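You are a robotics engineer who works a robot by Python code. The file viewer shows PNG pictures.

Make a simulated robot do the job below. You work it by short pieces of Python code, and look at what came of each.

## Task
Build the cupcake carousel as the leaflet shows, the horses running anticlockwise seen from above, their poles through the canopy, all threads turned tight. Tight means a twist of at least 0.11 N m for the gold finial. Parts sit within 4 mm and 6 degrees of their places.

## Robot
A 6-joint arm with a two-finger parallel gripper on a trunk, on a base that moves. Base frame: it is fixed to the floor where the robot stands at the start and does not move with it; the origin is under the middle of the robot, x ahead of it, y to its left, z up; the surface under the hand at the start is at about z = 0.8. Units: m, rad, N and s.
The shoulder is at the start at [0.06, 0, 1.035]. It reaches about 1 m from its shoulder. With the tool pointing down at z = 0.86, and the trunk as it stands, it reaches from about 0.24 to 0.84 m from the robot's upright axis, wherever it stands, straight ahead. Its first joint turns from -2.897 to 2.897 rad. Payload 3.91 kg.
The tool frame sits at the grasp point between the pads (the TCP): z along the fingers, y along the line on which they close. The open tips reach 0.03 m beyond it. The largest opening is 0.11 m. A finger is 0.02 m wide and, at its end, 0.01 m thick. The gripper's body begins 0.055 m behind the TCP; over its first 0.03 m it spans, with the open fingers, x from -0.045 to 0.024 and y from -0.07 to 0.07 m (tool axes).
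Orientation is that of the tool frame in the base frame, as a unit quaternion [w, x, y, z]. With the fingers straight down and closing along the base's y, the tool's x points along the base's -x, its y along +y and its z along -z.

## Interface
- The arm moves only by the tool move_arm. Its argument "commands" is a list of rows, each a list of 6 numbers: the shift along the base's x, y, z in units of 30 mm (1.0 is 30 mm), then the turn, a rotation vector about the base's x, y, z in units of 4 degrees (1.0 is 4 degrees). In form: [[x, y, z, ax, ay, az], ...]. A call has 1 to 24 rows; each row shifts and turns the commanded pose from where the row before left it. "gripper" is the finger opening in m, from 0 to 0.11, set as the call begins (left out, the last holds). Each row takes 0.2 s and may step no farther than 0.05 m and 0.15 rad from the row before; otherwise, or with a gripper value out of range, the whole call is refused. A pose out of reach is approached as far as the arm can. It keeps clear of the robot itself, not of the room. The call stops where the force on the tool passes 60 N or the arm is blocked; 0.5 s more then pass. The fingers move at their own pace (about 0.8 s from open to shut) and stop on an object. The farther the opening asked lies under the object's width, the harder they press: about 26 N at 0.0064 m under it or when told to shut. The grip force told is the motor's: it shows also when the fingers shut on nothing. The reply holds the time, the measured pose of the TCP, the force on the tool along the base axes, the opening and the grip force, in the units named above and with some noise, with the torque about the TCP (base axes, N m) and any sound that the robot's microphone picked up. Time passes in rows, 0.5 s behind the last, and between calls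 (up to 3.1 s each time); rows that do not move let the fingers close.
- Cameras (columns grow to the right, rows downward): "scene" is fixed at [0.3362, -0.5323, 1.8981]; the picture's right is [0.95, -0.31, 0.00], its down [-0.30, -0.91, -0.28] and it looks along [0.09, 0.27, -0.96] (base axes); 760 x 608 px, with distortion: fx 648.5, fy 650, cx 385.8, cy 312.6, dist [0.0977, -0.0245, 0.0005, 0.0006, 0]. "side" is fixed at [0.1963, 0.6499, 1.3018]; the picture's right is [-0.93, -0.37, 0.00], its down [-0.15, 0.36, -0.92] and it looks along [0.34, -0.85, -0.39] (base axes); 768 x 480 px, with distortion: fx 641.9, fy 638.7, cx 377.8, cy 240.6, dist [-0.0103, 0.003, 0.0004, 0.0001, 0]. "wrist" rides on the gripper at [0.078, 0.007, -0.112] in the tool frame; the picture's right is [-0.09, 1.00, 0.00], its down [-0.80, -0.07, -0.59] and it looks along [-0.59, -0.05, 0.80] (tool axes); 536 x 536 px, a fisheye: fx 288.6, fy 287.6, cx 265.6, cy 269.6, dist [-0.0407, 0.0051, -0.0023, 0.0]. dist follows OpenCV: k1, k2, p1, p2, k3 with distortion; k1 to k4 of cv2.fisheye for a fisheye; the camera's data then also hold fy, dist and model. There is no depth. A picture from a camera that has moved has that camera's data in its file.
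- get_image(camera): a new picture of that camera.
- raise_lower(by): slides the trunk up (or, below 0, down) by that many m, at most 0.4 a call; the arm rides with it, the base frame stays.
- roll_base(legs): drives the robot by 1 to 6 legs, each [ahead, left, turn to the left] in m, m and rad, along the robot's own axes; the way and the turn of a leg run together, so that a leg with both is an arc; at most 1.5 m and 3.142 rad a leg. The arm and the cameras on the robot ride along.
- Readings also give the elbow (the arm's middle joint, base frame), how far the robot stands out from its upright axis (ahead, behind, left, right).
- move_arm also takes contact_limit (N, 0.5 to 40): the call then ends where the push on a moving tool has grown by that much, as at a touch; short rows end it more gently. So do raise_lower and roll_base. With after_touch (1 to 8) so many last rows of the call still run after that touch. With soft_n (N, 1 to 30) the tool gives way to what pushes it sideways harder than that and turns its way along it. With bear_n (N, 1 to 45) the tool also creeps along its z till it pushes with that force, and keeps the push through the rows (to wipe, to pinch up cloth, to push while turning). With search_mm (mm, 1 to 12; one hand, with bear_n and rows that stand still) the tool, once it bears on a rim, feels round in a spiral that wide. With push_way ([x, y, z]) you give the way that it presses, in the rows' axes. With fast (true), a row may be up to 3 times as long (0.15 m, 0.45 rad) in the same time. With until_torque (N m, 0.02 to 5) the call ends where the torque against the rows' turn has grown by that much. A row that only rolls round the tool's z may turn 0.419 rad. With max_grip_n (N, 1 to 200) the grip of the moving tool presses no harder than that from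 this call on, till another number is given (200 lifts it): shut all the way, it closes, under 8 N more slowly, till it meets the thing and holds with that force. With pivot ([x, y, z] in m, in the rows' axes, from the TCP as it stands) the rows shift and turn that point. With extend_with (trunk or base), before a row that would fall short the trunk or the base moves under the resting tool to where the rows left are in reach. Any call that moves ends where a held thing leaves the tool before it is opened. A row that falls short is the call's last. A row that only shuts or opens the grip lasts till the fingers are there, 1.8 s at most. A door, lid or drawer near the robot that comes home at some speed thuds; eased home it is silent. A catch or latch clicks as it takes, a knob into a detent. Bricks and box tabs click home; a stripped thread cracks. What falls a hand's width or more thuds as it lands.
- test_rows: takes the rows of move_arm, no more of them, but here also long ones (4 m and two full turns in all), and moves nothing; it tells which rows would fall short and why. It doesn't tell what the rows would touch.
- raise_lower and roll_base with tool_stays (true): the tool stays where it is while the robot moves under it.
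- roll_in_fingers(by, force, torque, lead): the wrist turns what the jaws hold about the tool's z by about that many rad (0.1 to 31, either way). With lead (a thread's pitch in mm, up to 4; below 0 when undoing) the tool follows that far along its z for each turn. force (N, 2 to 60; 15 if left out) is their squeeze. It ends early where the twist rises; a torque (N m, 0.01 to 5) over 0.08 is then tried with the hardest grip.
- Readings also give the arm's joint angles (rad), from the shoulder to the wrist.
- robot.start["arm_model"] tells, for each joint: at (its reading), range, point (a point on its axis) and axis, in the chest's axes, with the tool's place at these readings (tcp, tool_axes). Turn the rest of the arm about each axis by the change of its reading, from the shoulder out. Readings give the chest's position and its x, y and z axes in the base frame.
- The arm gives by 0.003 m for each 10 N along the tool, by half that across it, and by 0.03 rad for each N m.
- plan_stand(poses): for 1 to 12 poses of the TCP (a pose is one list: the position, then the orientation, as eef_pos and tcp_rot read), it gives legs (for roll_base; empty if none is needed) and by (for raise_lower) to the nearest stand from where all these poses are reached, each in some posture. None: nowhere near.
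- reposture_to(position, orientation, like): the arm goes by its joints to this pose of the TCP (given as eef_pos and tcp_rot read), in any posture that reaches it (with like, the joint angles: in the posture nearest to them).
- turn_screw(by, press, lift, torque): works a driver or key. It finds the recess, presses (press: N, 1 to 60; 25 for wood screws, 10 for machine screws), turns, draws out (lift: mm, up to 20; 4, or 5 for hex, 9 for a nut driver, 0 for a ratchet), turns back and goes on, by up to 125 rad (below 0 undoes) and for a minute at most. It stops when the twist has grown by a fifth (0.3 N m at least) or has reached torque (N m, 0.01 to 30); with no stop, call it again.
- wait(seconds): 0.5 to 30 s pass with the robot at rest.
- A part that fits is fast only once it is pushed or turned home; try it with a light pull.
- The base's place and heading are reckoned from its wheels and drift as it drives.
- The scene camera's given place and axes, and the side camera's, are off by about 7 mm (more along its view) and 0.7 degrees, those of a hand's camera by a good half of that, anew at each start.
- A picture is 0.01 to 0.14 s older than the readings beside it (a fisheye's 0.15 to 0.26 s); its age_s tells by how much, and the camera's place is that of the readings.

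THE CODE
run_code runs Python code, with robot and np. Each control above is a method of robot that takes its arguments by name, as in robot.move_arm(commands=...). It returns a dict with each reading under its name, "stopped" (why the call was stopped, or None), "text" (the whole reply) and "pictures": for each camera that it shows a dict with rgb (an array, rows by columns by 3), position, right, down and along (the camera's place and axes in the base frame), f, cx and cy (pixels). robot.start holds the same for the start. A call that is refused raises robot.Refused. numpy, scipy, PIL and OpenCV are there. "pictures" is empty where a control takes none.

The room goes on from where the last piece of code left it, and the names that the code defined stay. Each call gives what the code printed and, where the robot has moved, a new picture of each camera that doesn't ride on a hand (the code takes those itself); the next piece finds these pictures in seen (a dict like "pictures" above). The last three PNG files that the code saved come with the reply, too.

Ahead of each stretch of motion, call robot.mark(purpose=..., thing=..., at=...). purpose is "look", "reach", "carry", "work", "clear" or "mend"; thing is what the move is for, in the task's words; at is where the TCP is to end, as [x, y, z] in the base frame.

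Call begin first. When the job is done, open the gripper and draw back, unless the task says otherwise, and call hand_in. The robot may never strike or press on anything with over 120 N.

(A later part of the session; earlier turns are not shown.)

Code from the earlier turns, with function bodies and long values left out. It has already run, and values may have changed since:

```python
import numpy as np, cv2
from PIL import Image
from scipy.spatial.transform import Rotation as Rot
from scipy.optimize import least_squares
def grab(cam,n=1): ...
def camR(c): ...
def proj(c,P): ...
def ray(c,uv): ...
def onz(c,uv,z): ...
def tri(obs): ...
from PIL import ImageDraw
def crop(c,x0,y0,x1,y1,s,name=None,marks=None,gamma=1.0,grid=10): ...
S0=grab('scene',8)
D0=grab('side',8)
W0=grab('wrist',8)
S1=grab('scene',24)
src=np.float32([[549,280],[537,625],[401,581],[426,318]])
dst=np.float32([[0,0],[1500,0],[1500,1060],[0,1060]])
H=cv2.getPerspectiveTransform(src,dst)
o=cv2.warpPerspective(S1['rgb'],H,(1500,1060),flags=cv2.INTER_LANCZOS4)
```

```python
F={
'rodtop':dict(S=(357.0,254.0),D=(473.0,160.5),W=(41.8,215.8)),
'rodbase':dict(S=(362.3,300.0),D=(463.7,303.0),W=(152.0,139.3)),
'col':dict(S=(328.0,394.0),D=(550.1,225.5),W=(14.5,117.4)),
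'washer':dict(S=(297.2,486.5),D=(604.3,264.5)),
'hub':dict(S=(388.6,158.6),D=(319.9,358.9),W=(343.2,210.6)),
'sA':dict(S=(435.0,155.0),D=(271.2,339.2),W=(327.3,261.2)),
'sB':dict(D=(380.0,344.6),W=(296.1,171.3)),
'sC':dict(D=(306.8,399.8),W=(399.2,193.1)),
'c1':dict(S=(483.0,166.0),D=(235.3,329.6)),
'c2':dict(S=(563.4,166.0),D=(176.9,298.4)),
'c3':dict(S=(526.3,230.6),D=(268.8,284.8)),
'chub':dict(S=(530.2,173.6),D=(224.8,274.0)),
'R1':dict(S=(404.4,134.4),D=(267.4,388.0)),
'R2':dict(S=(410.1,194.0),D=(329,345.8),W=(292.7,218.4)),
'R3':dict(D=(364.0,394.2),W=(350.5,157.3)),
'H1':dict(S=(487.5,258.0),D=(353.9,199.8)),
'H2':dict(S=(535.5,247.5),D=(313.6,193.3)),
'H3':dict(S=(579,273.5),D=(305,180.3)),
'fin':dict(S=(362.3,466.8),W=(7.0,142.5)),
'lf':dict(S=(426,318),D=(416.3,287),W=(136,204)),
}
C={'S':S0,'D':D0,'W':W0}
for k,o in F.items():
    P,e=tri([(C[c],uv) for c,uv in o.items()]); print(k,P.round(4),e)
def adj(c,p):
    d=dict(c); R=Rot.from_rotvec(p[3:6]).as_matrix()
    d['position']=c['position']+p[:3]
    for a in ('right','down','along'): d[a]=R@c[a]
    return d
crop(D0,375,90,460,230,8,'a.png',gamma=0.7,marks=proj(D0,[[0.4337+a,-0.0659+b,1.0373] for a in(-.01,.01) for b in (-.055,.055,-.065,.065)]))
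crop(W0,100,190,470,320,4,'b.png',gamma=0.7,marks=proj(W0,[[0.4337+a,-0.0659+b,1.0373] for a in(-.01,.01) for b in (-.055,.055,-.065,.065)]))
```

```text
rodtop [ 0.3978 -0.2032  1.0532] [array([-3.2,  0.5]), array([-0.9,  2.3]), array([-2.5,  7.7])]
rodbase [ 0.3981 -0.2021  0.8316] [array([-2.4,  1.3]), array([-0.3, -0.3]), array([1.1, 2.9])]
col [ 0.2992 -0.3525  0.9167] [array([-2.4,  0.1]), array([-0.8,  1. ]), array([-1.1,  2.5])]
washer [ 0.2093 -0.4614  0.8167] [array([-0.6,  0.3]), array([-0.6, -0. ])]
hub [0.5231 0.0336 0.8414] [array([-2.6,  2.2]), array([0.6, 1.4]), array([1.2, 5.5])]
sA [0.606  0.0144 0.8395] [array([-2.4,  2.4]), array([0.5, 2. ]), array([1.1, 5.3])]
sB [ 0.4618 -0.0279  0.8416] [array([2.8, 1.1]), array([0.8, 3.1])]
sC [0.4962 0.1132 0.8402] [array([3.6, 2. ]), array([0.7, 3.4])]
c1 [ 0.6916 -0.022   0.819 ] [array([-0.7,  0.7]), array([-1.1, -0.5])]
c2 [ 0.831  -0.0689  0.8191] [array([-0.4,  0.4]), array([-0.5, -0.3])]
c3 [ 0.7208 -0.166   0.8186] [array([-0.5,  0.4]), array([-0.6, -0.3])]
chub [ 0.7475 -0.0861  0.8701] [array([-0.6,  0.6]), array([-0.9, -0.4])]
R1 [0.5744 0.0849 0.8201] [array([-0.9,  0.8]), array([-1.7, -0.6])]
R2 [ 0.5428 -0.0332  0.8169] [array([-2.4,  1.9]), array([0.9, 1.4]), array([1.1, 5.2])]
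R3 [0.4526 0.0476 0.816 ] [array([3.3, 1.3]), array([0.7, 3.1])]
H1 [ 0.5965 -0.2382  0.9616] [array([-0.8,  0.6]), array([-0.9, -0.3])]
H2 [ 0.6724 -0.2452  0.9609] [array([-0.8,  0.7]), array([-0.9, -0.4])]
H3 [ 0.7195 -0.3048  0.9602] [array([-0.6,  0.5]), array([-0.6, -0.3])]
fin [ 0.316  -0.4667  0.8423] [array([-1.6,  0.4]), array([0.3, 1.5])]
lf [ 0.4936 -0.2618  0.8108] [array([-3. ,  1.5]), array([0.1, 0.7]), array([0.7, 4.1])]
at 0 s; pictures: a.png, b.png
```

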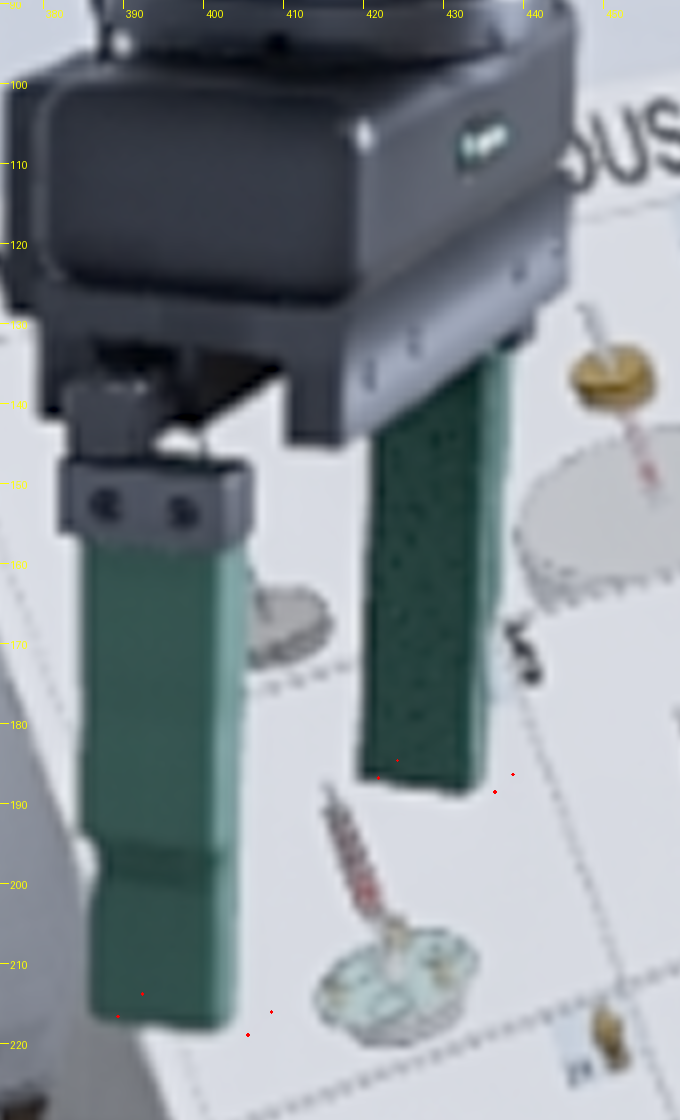

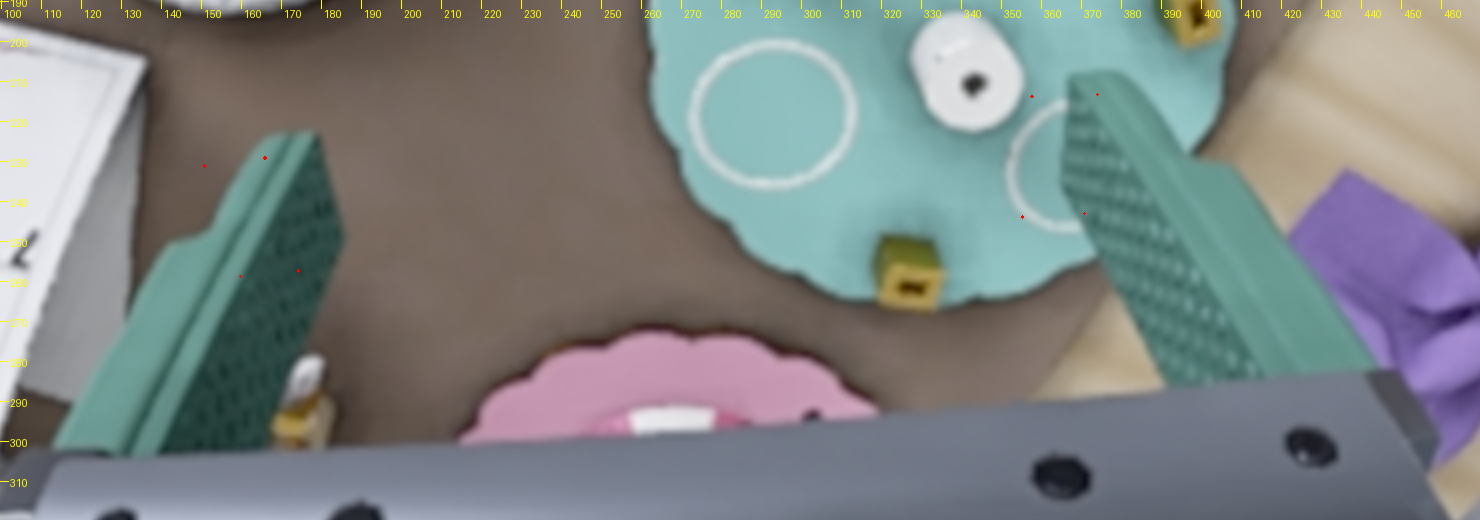

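```python
def quatR(q): return Rot.from_quat([q[1],q[2],q[3],q[0]]).as_matrix()
st=robot.start
Rt0=quatR(st['tcp_rot']); pt0=np.array(st['eef_pos'])
print(st['eef_pos'],st['tcp_rot'])
Rc_t=camR(W0)@Rt0   # rows: cam axes in the tool frame
pc_t=Rt0.T@(W0['position']-pt0)
print(pc_t,Rc_t)
def adjw(c,p):
    d=dict(c); Rc=camR(c); R=Rot.from_rotvec(p[3:6]).as_matrix()@Rc
    d['position']=c['position']+Rc.T@p[:3]; d['right'],d['down'],d['along']=R
    return d
def toolof(c):
    Rt=camR(c).T@Rc_t; return c['position']-Rt@pc_t,Rt
KN=[('W',(0.01,-.055,.03),(178.6,222.7)),('W',(-0.01,-.055,.03),(185.7,249.0)),('W',(0.01,.055,.03),(366.5,208.3)),('W',(-0.01,.055,.03),(365.0,236.0)),
('D',(-0.01,-.055,.03),(419.3,187.2)),('D',(0.01,-.055,.03),(433.3,189.0)),('D',(-0.01,.065,.03),(385.8,217.3)),('D',(0.01,.065,.03),(401.5,218.7))]
names=list(F); P0=np.array([tri([(C[c],uv) for c,uv in F[k].items()])[0] for k in names])
def cams(x): return {'S':adj(S0,x[:6]),'D':adj(D0,x[6:12]),'W':adjw(W0,x[12:18])}
def res(x):
    cc=cams(x); P=x[18:].reshape(-1,3); r=[]; Q=dict(zip(names,P))
    for k,p in zip(names,P):
        for c,uv in F[k].items(): r+=list((proj(cc[c],p)[0]-uv)/(0.4 if k not in('fin','rodbase','rodtop','H1','H2','H3','lf') else 0.9))
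    for c,pt,uv in KN: r+=list((proj(cc[c],pt0+Rt0@np.array(pt))[0]-uv)/(1.0 if c=='W' else 0.5))
    r+=list(x[0:3]/0.006)+list(x[3:6]/0.009)+list(x[6:9]/0.006)+list(x[9:12]/0.009)+list(x[12:15]/0.004)+list(x[15:18]/0.005)
    r+=list((Q['rodtop']-Q['rodbase'])[:2]/0.0005)
    for g in (['c1','c2','c3'],['sA','sB','sC'],['R1','R2','R3'],['H1','H2','H3']):
        z=np.array([Q[k][2] for k in g]); r+=list((z-z.mean())/0.0004)
    r+=list((Q['chub']-(Q['c1']+Q['c2']+Q['c3'])/3)[:2]/0.0004)+list((Q['hub']-(Q['sA']+Q['sB']+Q['sC'])/3)[:2]/0.0004)
    return np.array(r)
sol=least_squares(res,np.r_[np.zeros(18),P0.ravel()],x_scale=0.001)
x=sol.x; print(sol.cost,x[:18].reshape(3,6).round(4)); cc=cams(x); Q=dict(zip(names,x[18:].reshape(-1,3)))
for k in names: print(k,Q[k].round(4),[ (proj(cc[c],Q[k])[0]-uv).round(1) for c,uv in F[k].items()])
for c,pt,uv in KN: print(c,(proj(cc[c],pt0+Rt0@np.array(pt))[0]-uv).round(1))
XS,XD,XW=x[:6].copy(),x[6:12].copy(),x[12:18].copy()
print('leaflet top', tri([(cc['S'],(549.5,279.8)),(cc['D'],(356,118))]))
for uv in [(584,240),(577,310),(594,141),(560,520)]: print('wall foot',onz(cc['S'],uv,0.805))
for uv in [(334,108),(238,551)]: print('mat front',onz(cc['S'],uv,0.805))
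print('leaf foot',onz(cc['S'],(401,581),0.805))
crop(S0,480,0,760,608,2.2,'a.png',gamma=0.8,grid=20)
crop(D0,0,100,420,400,3,'b.png',gamma=0.8,grid=20)
```

```text
[0.4337, -0.0659, 1.0673] [-0.001, 0.0, 1.0, 0.0]
[ 0.08022344  0.0094     -0.11163978] [[-8.82319348e-02  9.96099910e-01 -3.07403121e-04]
 [-8.00132645e-01 -7.10574711e-02 -5.95599350e-01]
 [-5.93298302e-01 -5.23049198e-02  8.03281594e-01]]
17.88621055890386 [[-0.0044 -0.0009  0.0006 -0.0087  0.0005  0.0049]
 [-0.0006 -0.0081 -0.0025 -0.0026  0.0072  0.0013]
 [-0.0065  0.004  -0.0037  0.0053  0.0025 -0.0006]]
rodtop [ 0.3959 -0.2122  1.0531] [array([ 0. , -0.3]), array([-0.3,  1.2]), array([-0.7,  0.2])]
rodbase [ 0.3959 -0.2122  0.8299] [array([0. , 0.5]), array([-0.5, -0.7]), array([ 0.7, -0.8])]
col [ 0.2967 -0.3632  0.9168] [array([-0.2, -0. ]), array([-0.3,  0.3]), array([-0.3,  0. ])]
washer [ 0.2054 -0.4722  0.8166] [array([ 0.2, -0.1]), array([0.2, 0. ])]
hub [0.5204 0.0256 0.8406] [array([-0.2, -0.1]), array([-0.1,  0. ]), array([-0.1, -0. ])]
sA [0.6029 0.0062 0.8398] [array([0. , 0.1]), array([ 0.1, -0.4]), array([ 0.3, -0. ])]
sB [ 0.4623 -0.0357  0.8402] [array([0.1, 0.2]), array([-0.1,  0.1])]
sC [0.4962 0.1067 0.8402] [array([0.1, 0.2]), array([-0.1,  0.1])]
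c1 [ 0.6859 -0.0297  0.815 ] [array([-0. ,  0.1]), array([-0. ,  0.1])]
c2 [ 0.8252 -0.0758  0.8149] [array([ 0. , -0.1]), array([ 0.1, -0. ])]
c3 [ 0.7157 -0.1735  0.8149] [array([ 0. , -0.1]), array([0.1, 0. ])]
chub [ 0.7422 -0.093   0.8661] [array([0.1, 0. ]), array([-0.1,  0. ])]
R1 [0.5686 0.0762 0.8161] [array([0.1, 0.1]), array([0. , 0.1])]
R2 [ 0.5406 -0.0416  0.816 ] [array([ 0.1, -0. ]), array([0.1, 0.1]), array([0.1, 0.1])]
R3 [0.4525 0.0409 0.8159] [array([ 0.2, -0.1]), array([0.1, 0.2])]
H1 [ 0.5923 -0.2451  0.9578] [array([0.1, 0.1]), array([-0. ,  0.5])]
H2 [ 0.6681 -0.2516  0.9578] [array([-0.1,  0.1]), array([-0.1, -0.1])]
H3 [ 0.7151 -0.3111  0.9577] [array([ 0. , -0.2]), array([ 0.1, -0.5])]
fin [ 0.3138 -0.4773  0.8456] [array([ 0.2, -0. ]), array([-0.1, -0.2])]
lf [ 0.4918 -0.2715  0.8101] [array([-0.5,  0.7]), array([-0.4, -0.5]), array([0.6, 0.1])]
W [ 0.3 -1.1]
W [0.8 0.7]
W [-0.1 -1.1]
W [-1.2  0.6]
D [-0.4 -0.3]
D [ 0.2 -0.3]
D [-0.4 -0.5]
D [0.3 0.5]
leaflet top (array([ 0.62799149, -0.33440024,  1.07059248]), [array([-0.4,  0.3]), array([-0.4, -0.2])])
wall foot [ 0.80973869 -0.21934216  0.805     ]
wall foot [ 0.74820181 -0.33643184  0.805     ]
wall foot [ 0.90173138 -0.04209788  0.805     ]
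wall foot [ 0.5873973  -0.64757732  0.805     ]
mat front [0.46072567 0.17662386 0.805     ]
mat front [ 0.09084375 -0.53486468  0.805     ]
leaf foot [ 0.31941705 -0.65528632  0.805     ]
at 0 s; pictures: a.png, b.png
```

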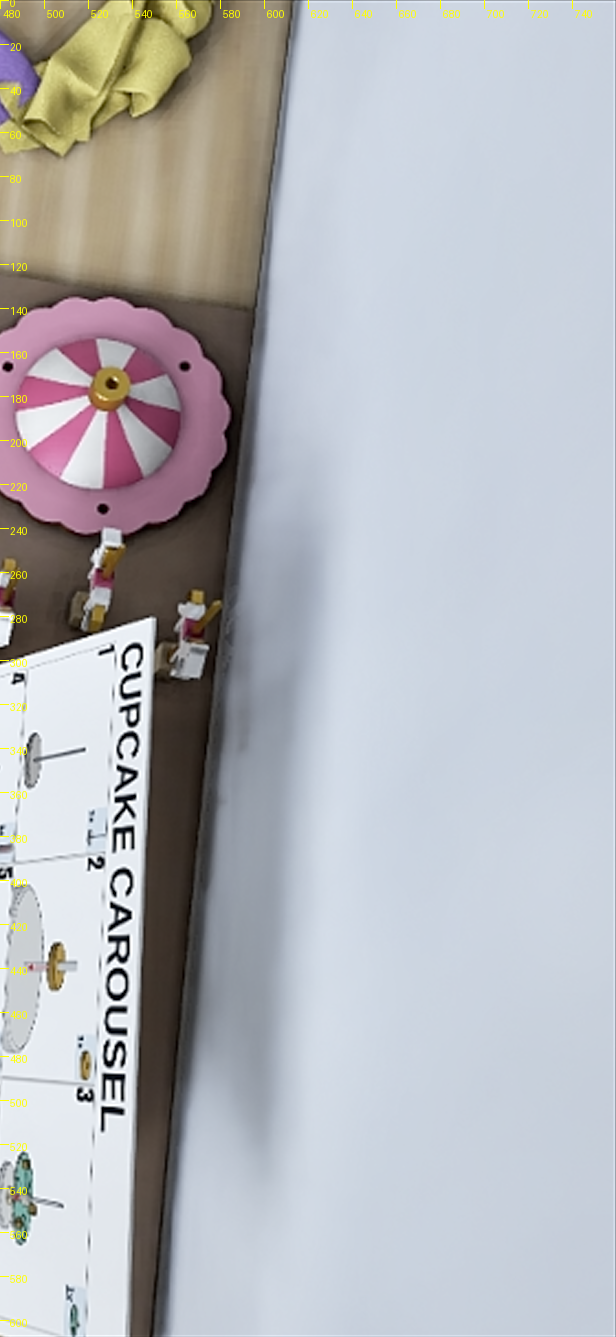

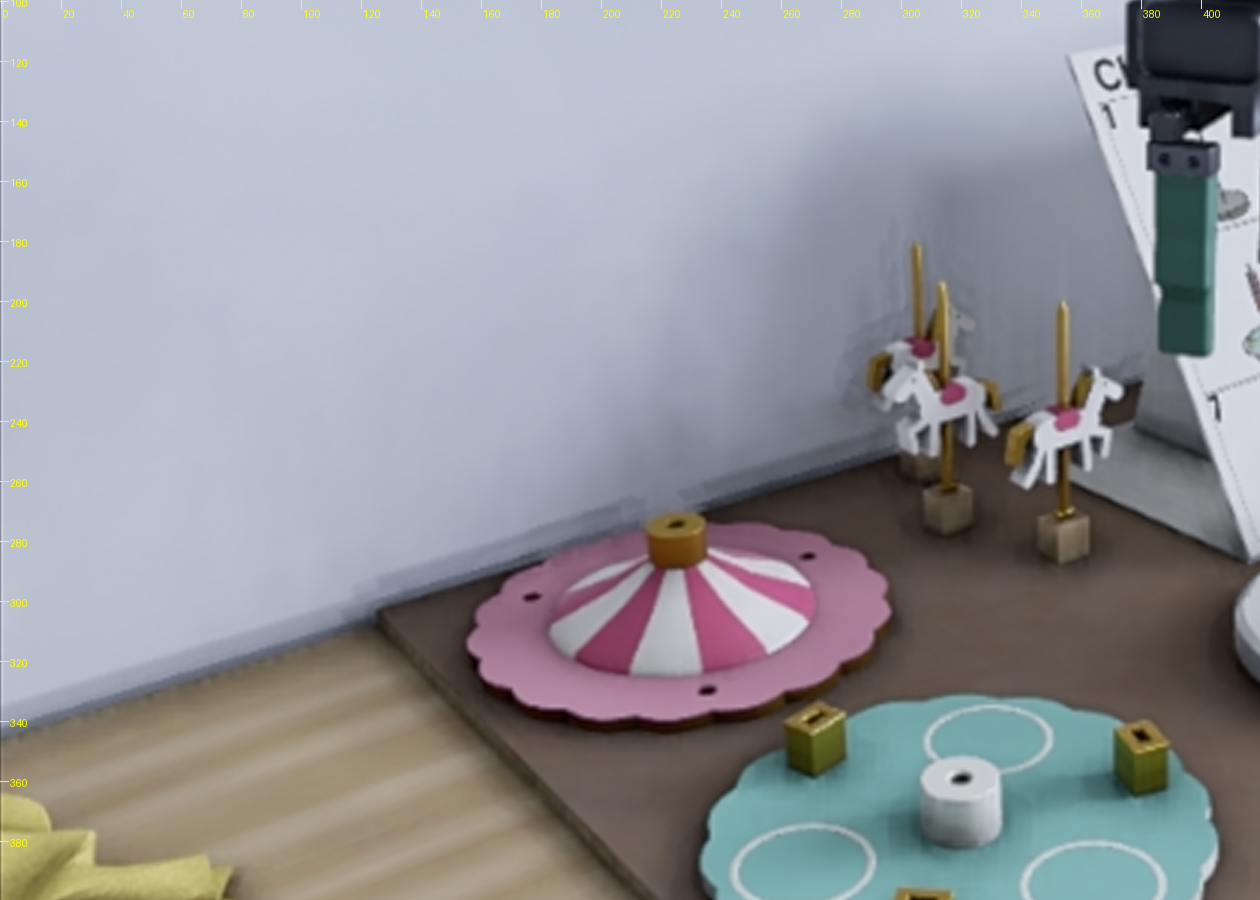

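```python
from scipy.interpolate import CubicSpline, PchipInterpolator
from scipy.spatial.transform import Slerp
def Rtool(az,a):
    az=np.radians(az);a=np.radians(a)
    z=np.array([np.sin(a)*np.cos(az),np.sin(a)*np.sin(az),-np.cos(a)]); y=np.array([-np.sin(az),np.cos(az),0])
    return np.c_[np.cross(y,z),y,z]
class St: pass
G=St(); G.p=pt0.copy(); G.R=Rtool(0,0); G.last=robot.start; G.log=[]
def plan(wps,p0=None,R0=None,vmax=0.042,wmax=0.125,nmin=2):
    p0=G.p if p0 is None else p0; R0=G.R if R0 is None else R0
    P=np.array([p0]+[w[0] for w in wps],float); Rs=Rot.from_matrix(np.array([R0]+[w[1] for w in wps]))
    d=[max(np.linalg.norm(P[i+1]-P[i])/vmax,(Rs[i+1]*Rs[i].inv()).magnitude()/wmax,1e-3) for i in range(len(P)-1)]
    s=np.r_[0,np.cumsum(d)]
    fp=PchipInterpolator(s,P) if len(P)>2 else (lambda u:P[0]+np.outer(u/s[-1],P[1]-P[0]))
    fr=Slerp(s,Rs)
    n=max(nmin,int(np.ceil(s[-1]+1.5)))
    while True:
        k=np.arange(n)+0.5; w=np.minimum(1,np.minimum(k,n-k)/2.0); u=np.r_[0,np.cumsum(w)]; u=np.clip(u/u[-1]*s[-1],0,s[-1])
        pp=fp(u); rr=fr(u); dp=np.diff(pp,axis=0); dr=(rr[1:]*rr[:-1].inv()).as_rotvec()
        if np.linalg.norm(dp,axis=1).max()<min(0.049,vmax*1.17) and np.linalg.norm(dr,axis=1).max()<min(0.148,wmax*1.18): break
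        n+=1
    return np.c_[dp/0.03,dr/np.radians(4)].tolist(),pp,rr
def show(r):
    print({k:r[k] for k in ('stopped','eef_pos','tcp_rot','contact_force','torque','opening','grasp_force','joint angles') if k in r})
    ex=[l for l in r['text'].split('\n') if not any(l.startswith(k) for k in ('time_s','eef_pos','tcp_rot','contact_force','torque','opening','grasp_force','joint angles','elbow','trunk travel','robot x','stands out','chest'))]
    if ex: print(ex)
def note(r):
    G.last=r; G.log.append(r); G.mp=np.array(r['eef_pos']); G.mR=quatR(r['tcp_rot']); show(r)
def go(wps,vmax=0.042,wmax=0.125,nmin=2,extra=0,**kw):
    rows,pp,rr=plan(wps,vmax=vmax,wmax=wmax,nmin=nmin); rows+= [[0]*6]*extra
    assert len(rows)<=24,len(rows)
    r=robot.move_arm(commands=rows,**kw); note(r)
    if r['stopped'] is None: G.p=np.array(wps[-1][0],float); G.R=wps[-1][1]
    else: G.p=G.mp.copy(); G.R=G.mR.copy()
    print('err mm',((G.mp-np.array(wps[-1][0]))*1000).round(1),'deg',np.degrees(Rot.from_matrix(G.mR@wps[-1][1].T).as_rotvec()).round(2))
    return r
def test(wps,p0=None,R0=None):
    p=G.p if p0 is None else p0; R=G.R if R0 is None else R0; rows=[]
    for q,Rq in wps:
        rows.append(list((np.array(q)-p)/0.03)+list(Rot.from_matrix(Rq@R.T).as_rotvec()/np.radians(4))); p=np.array(q);R=Rq
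    print(robot.test_rows(commands=rows)['text'])
ZM=0.808
RW=Rtool(-60,42); gW=np.array([0.009,0,0.0245])
pW=np.array([0.2054,-0.4722,ZM+0.0045])-RW@gW
print(pW,'lowest corner',pW+RW@np.array([.01,0,.03]))
RR=Rtool(-20,42); rod=Q['rodtop'].copy()
wp=[([0.385,-0.17,1.135],Rtool(-15,12)),([0.26,-0.37,1.06],Rtool(-45,32)),(pW+[0,0,0.055],RW)]
print(len(plan(wp)[0]))
test(wp+[(pW,RW),(pW+[0,0,0.2],RW),(rod+[0,0,0.02]-RR@gW,RR),(rod+[0,0,-0.22]-RR@gW,RR)])
cc=cams(x)
crop(D0,380,0,540,130,7,'a.png',gamma=0.6,marks=proj(cc['D'],[cc['W']['position']]+[pt0+Rt0@np.array([a,b,c]) for a in(-.045,.024) for b in (-.07,.07) for c in (-.055,-.085)]))
crop(S0,250,50,400,220,6,'b.png',gamma=0.6,marks=proj(cc['S'],[cc['W']['position']]+[pt0+Rt0@np.array([a,b,c]) for a in(-.045,.024) for b in (-.07,.07) for c in (-.055,-.085)]))
```

```text
[ 0.2005473  -0.46379488  0.83672922] lowest corner [ 0.20686854 -0.47474358  0.80774357]
16
every row is in reach
at 0 s; pictures: scene, side, a.png, b.png
```

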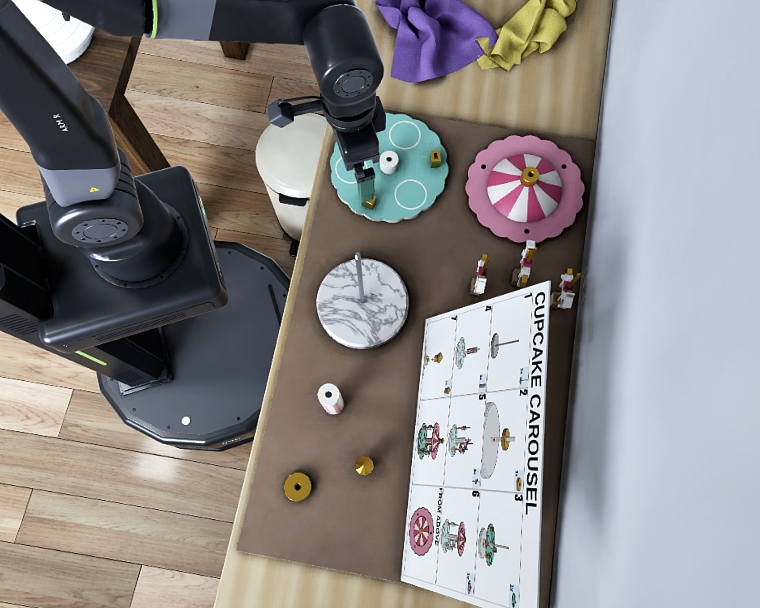

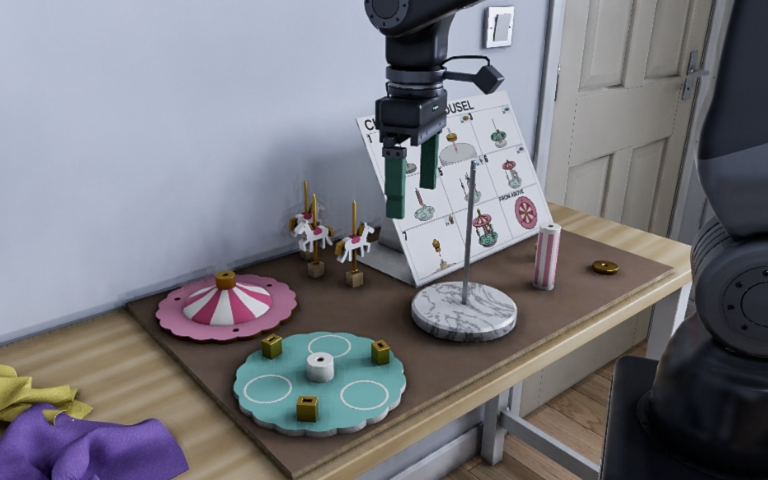

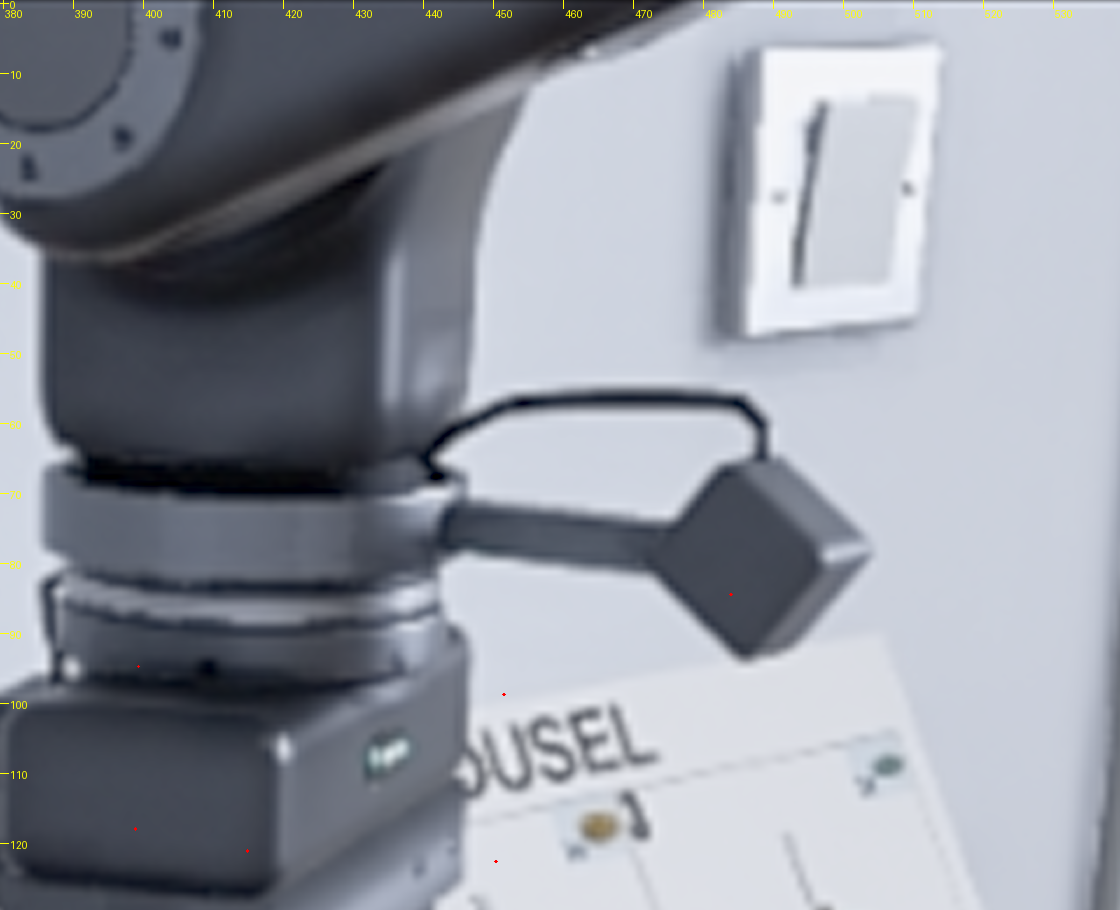

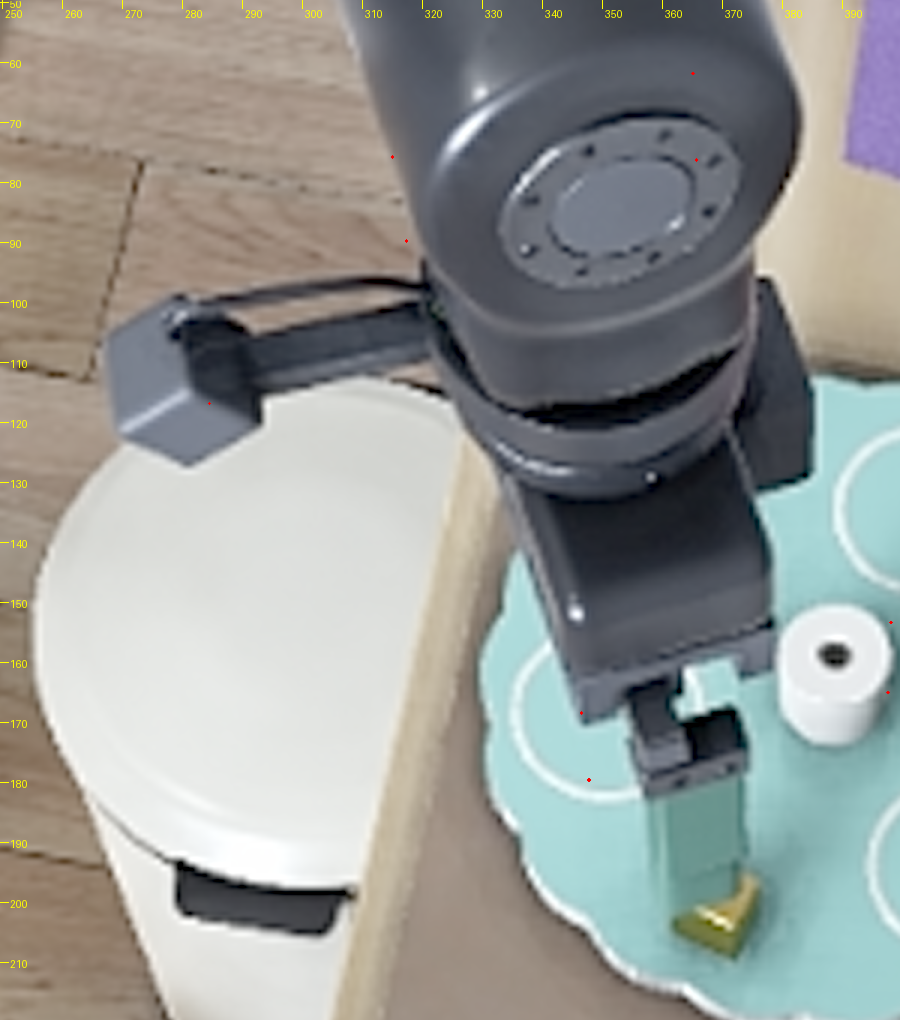

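```python
robot.mark(purpose='reach',thing='gold washer',at=pW.tolist())
r=go(wp,gripper=0.072)
def snap(n=4):
    v=dict(W=grab('wrist',n),S=grab('scene',n),D=grab('side',n),p=G.mp.copy(),R=G.mR.copy(),open=G.last['opening'])
    print('cam in tool',(v['R'].T@(v['W']['position']-v['p'])).round(4))
    return v
V1=snap()
W=adjw(V1['W'],XW)
def circ(c,r,n=24): 
    t=np.linspace(0,2*np.pi,n,endpoint=False); return np.array(c)+np.c_[r*np.cos(t),r*np.sin(t),0*t]
crop(W,0,0,536,400,2.4,'a.png',gamma=0.8,grid=20,marks=proj(W,np.r_[circ(Q['washer'],0.0235),[Q['washer'],Q['fin'],Q['col']]]))
```

```text
{'stopped': None, 'eef_pos': [0.2017, -0.4623, 0.8918], 'tcp_rot': [0.311, 0.468, 0.807, -0.18], 'contact_force': [-0.4, 0.8, -0.5], 'torque': [-0.03, 0.05, 0.01], 'opening': 0.072, 'grasp_force': 0.2, 'joint angles': [1.415, 0.674, 0.0, 1.843, 1.876, 0.253, -2.161]}
["joints allow a turn about the tool's z of: [5.061, -0.873]"]
err mm [1.2 1.5 0.1] deg [-0.1  -0.09 -0.21]
cam in tool [ 0.0788  0.0061 -0.1129]
at 5 s; pictures: scene, side, a.png
```

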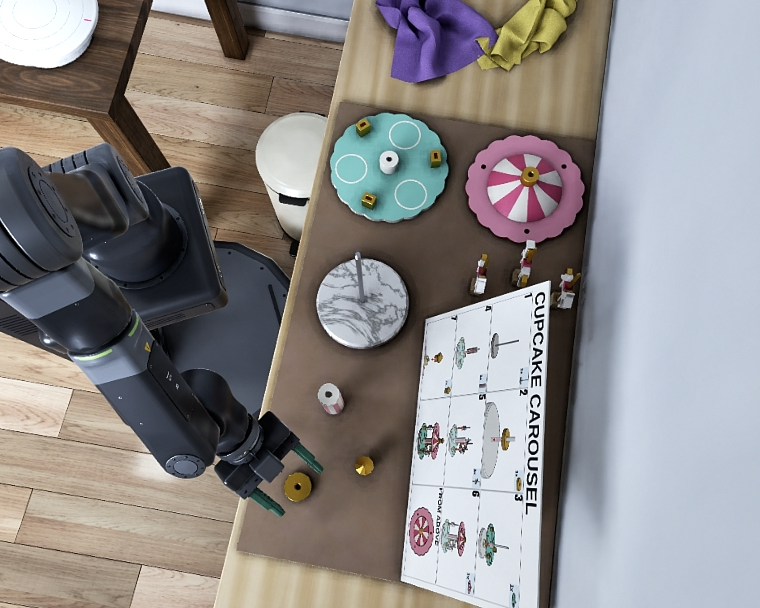

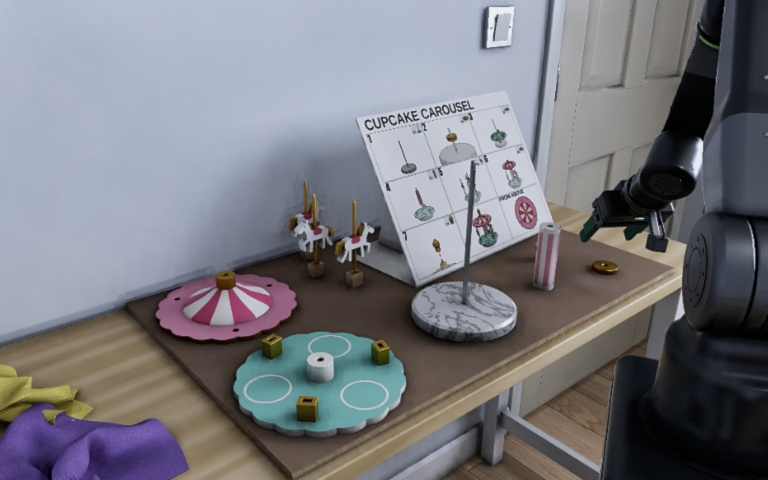

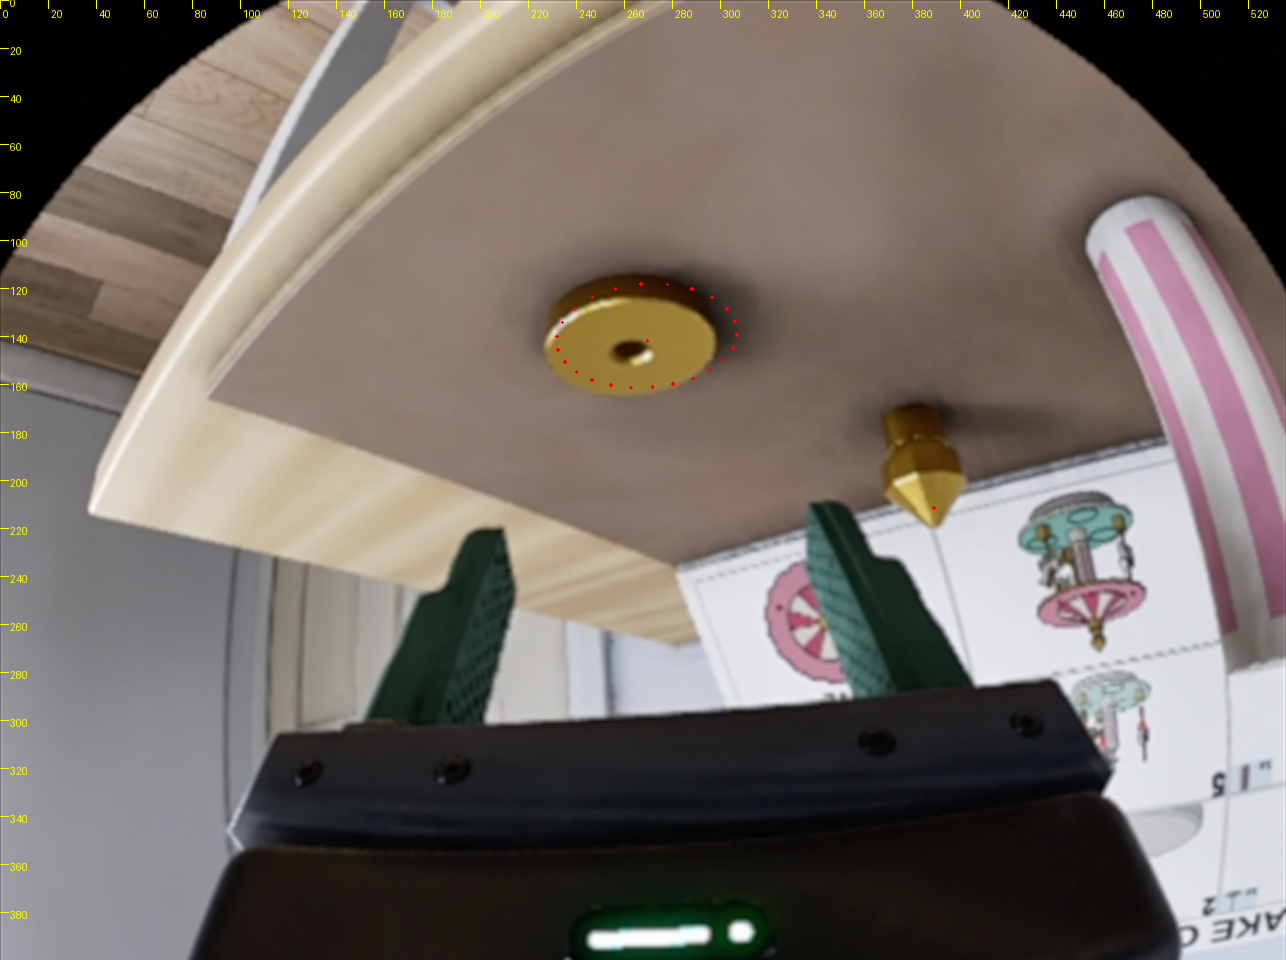

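```python
print(G.last['text'])
for i in range(3):
    w=robot.get_image(camera='wrist'); c=w['pictures']['wrist']; print(w['text'],w['taken'],c['position'],c['right'],c['along'])
print(camR(c)@G.mR, G.R.T@(c['position']-G.p), camR(c)@G.R)
crop(V1['W'],180,100,420,270,6,'a.png',gamma=0.7)
crop(V1['S'],230,420,390,530,8,'b.png',gamma=0.7)
crop(V1['D'],560,180,690,290,9,'c.png',gamma=0.6)
```

```text
time_s: 4.6
eef_pos: [0.2017, -0.4623, 0.8918]
tcp_rot: [0.311, 0.468, 0.807, -0.18]
contact_force: [-0.4, 0.8, -0.5]
torque: [-0.03, 0.05, 0.01]
opening: 0.072
grasp_force: 0.2
joint angles: [1.415, 0.674, 0.0, 1.843, 1.876, 0.253, -2.161]
elbow: [0.0968, -0.2245, 1.4016]
joints allow a turn about the tool's z of: [5.061, -0.873]
trunk travel left (down, up): [-0.45, 0.09]
robot x, y, heading: [0.0011, -0.0022, 0.002]
stands out: [0.28, 0.28, 0.28, 0.509]
chest position: [0.0008, -0.0014, 1.034]
chest axes: [[1.0, 0.0, 0.0002], [0.0, 1.0, 0.0015], [-0.0002, -0.0015, 1.0]]
taken  [ 0.1403 -0.3428  0.9227] [0.8974 0.4373 0.0589] [ 0.4399 -0.8759 -0.1983]
taken  [ 0.1403 -0.3428  0.9227] [0.8974 0.4373 0.0589] [ 0.4399 -0.8759 -0.1983]
taken  [ 0.1403 -0.3428  0.9227] [0.8974 0.4373 0.0589] [ 0.4399 -0.8759 -0.1983]
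[[-0.08830591  0.99609261  0.00125867]
 [-0.80052214 -0.07021607 -0.59517561]
 [-0.59276165 -0.05356512  0.80359468]] [ 0.0795329   0.00832175 -0.11328704] [[-0.09138437  0.99581102  0.00305221]
 [-0.79892961 -0.07148648 -0.59716091]
 [-0.59444123 -0.05700967  0.80211566]]
at 5 s; pictures: a.png, b.png, c.png
```

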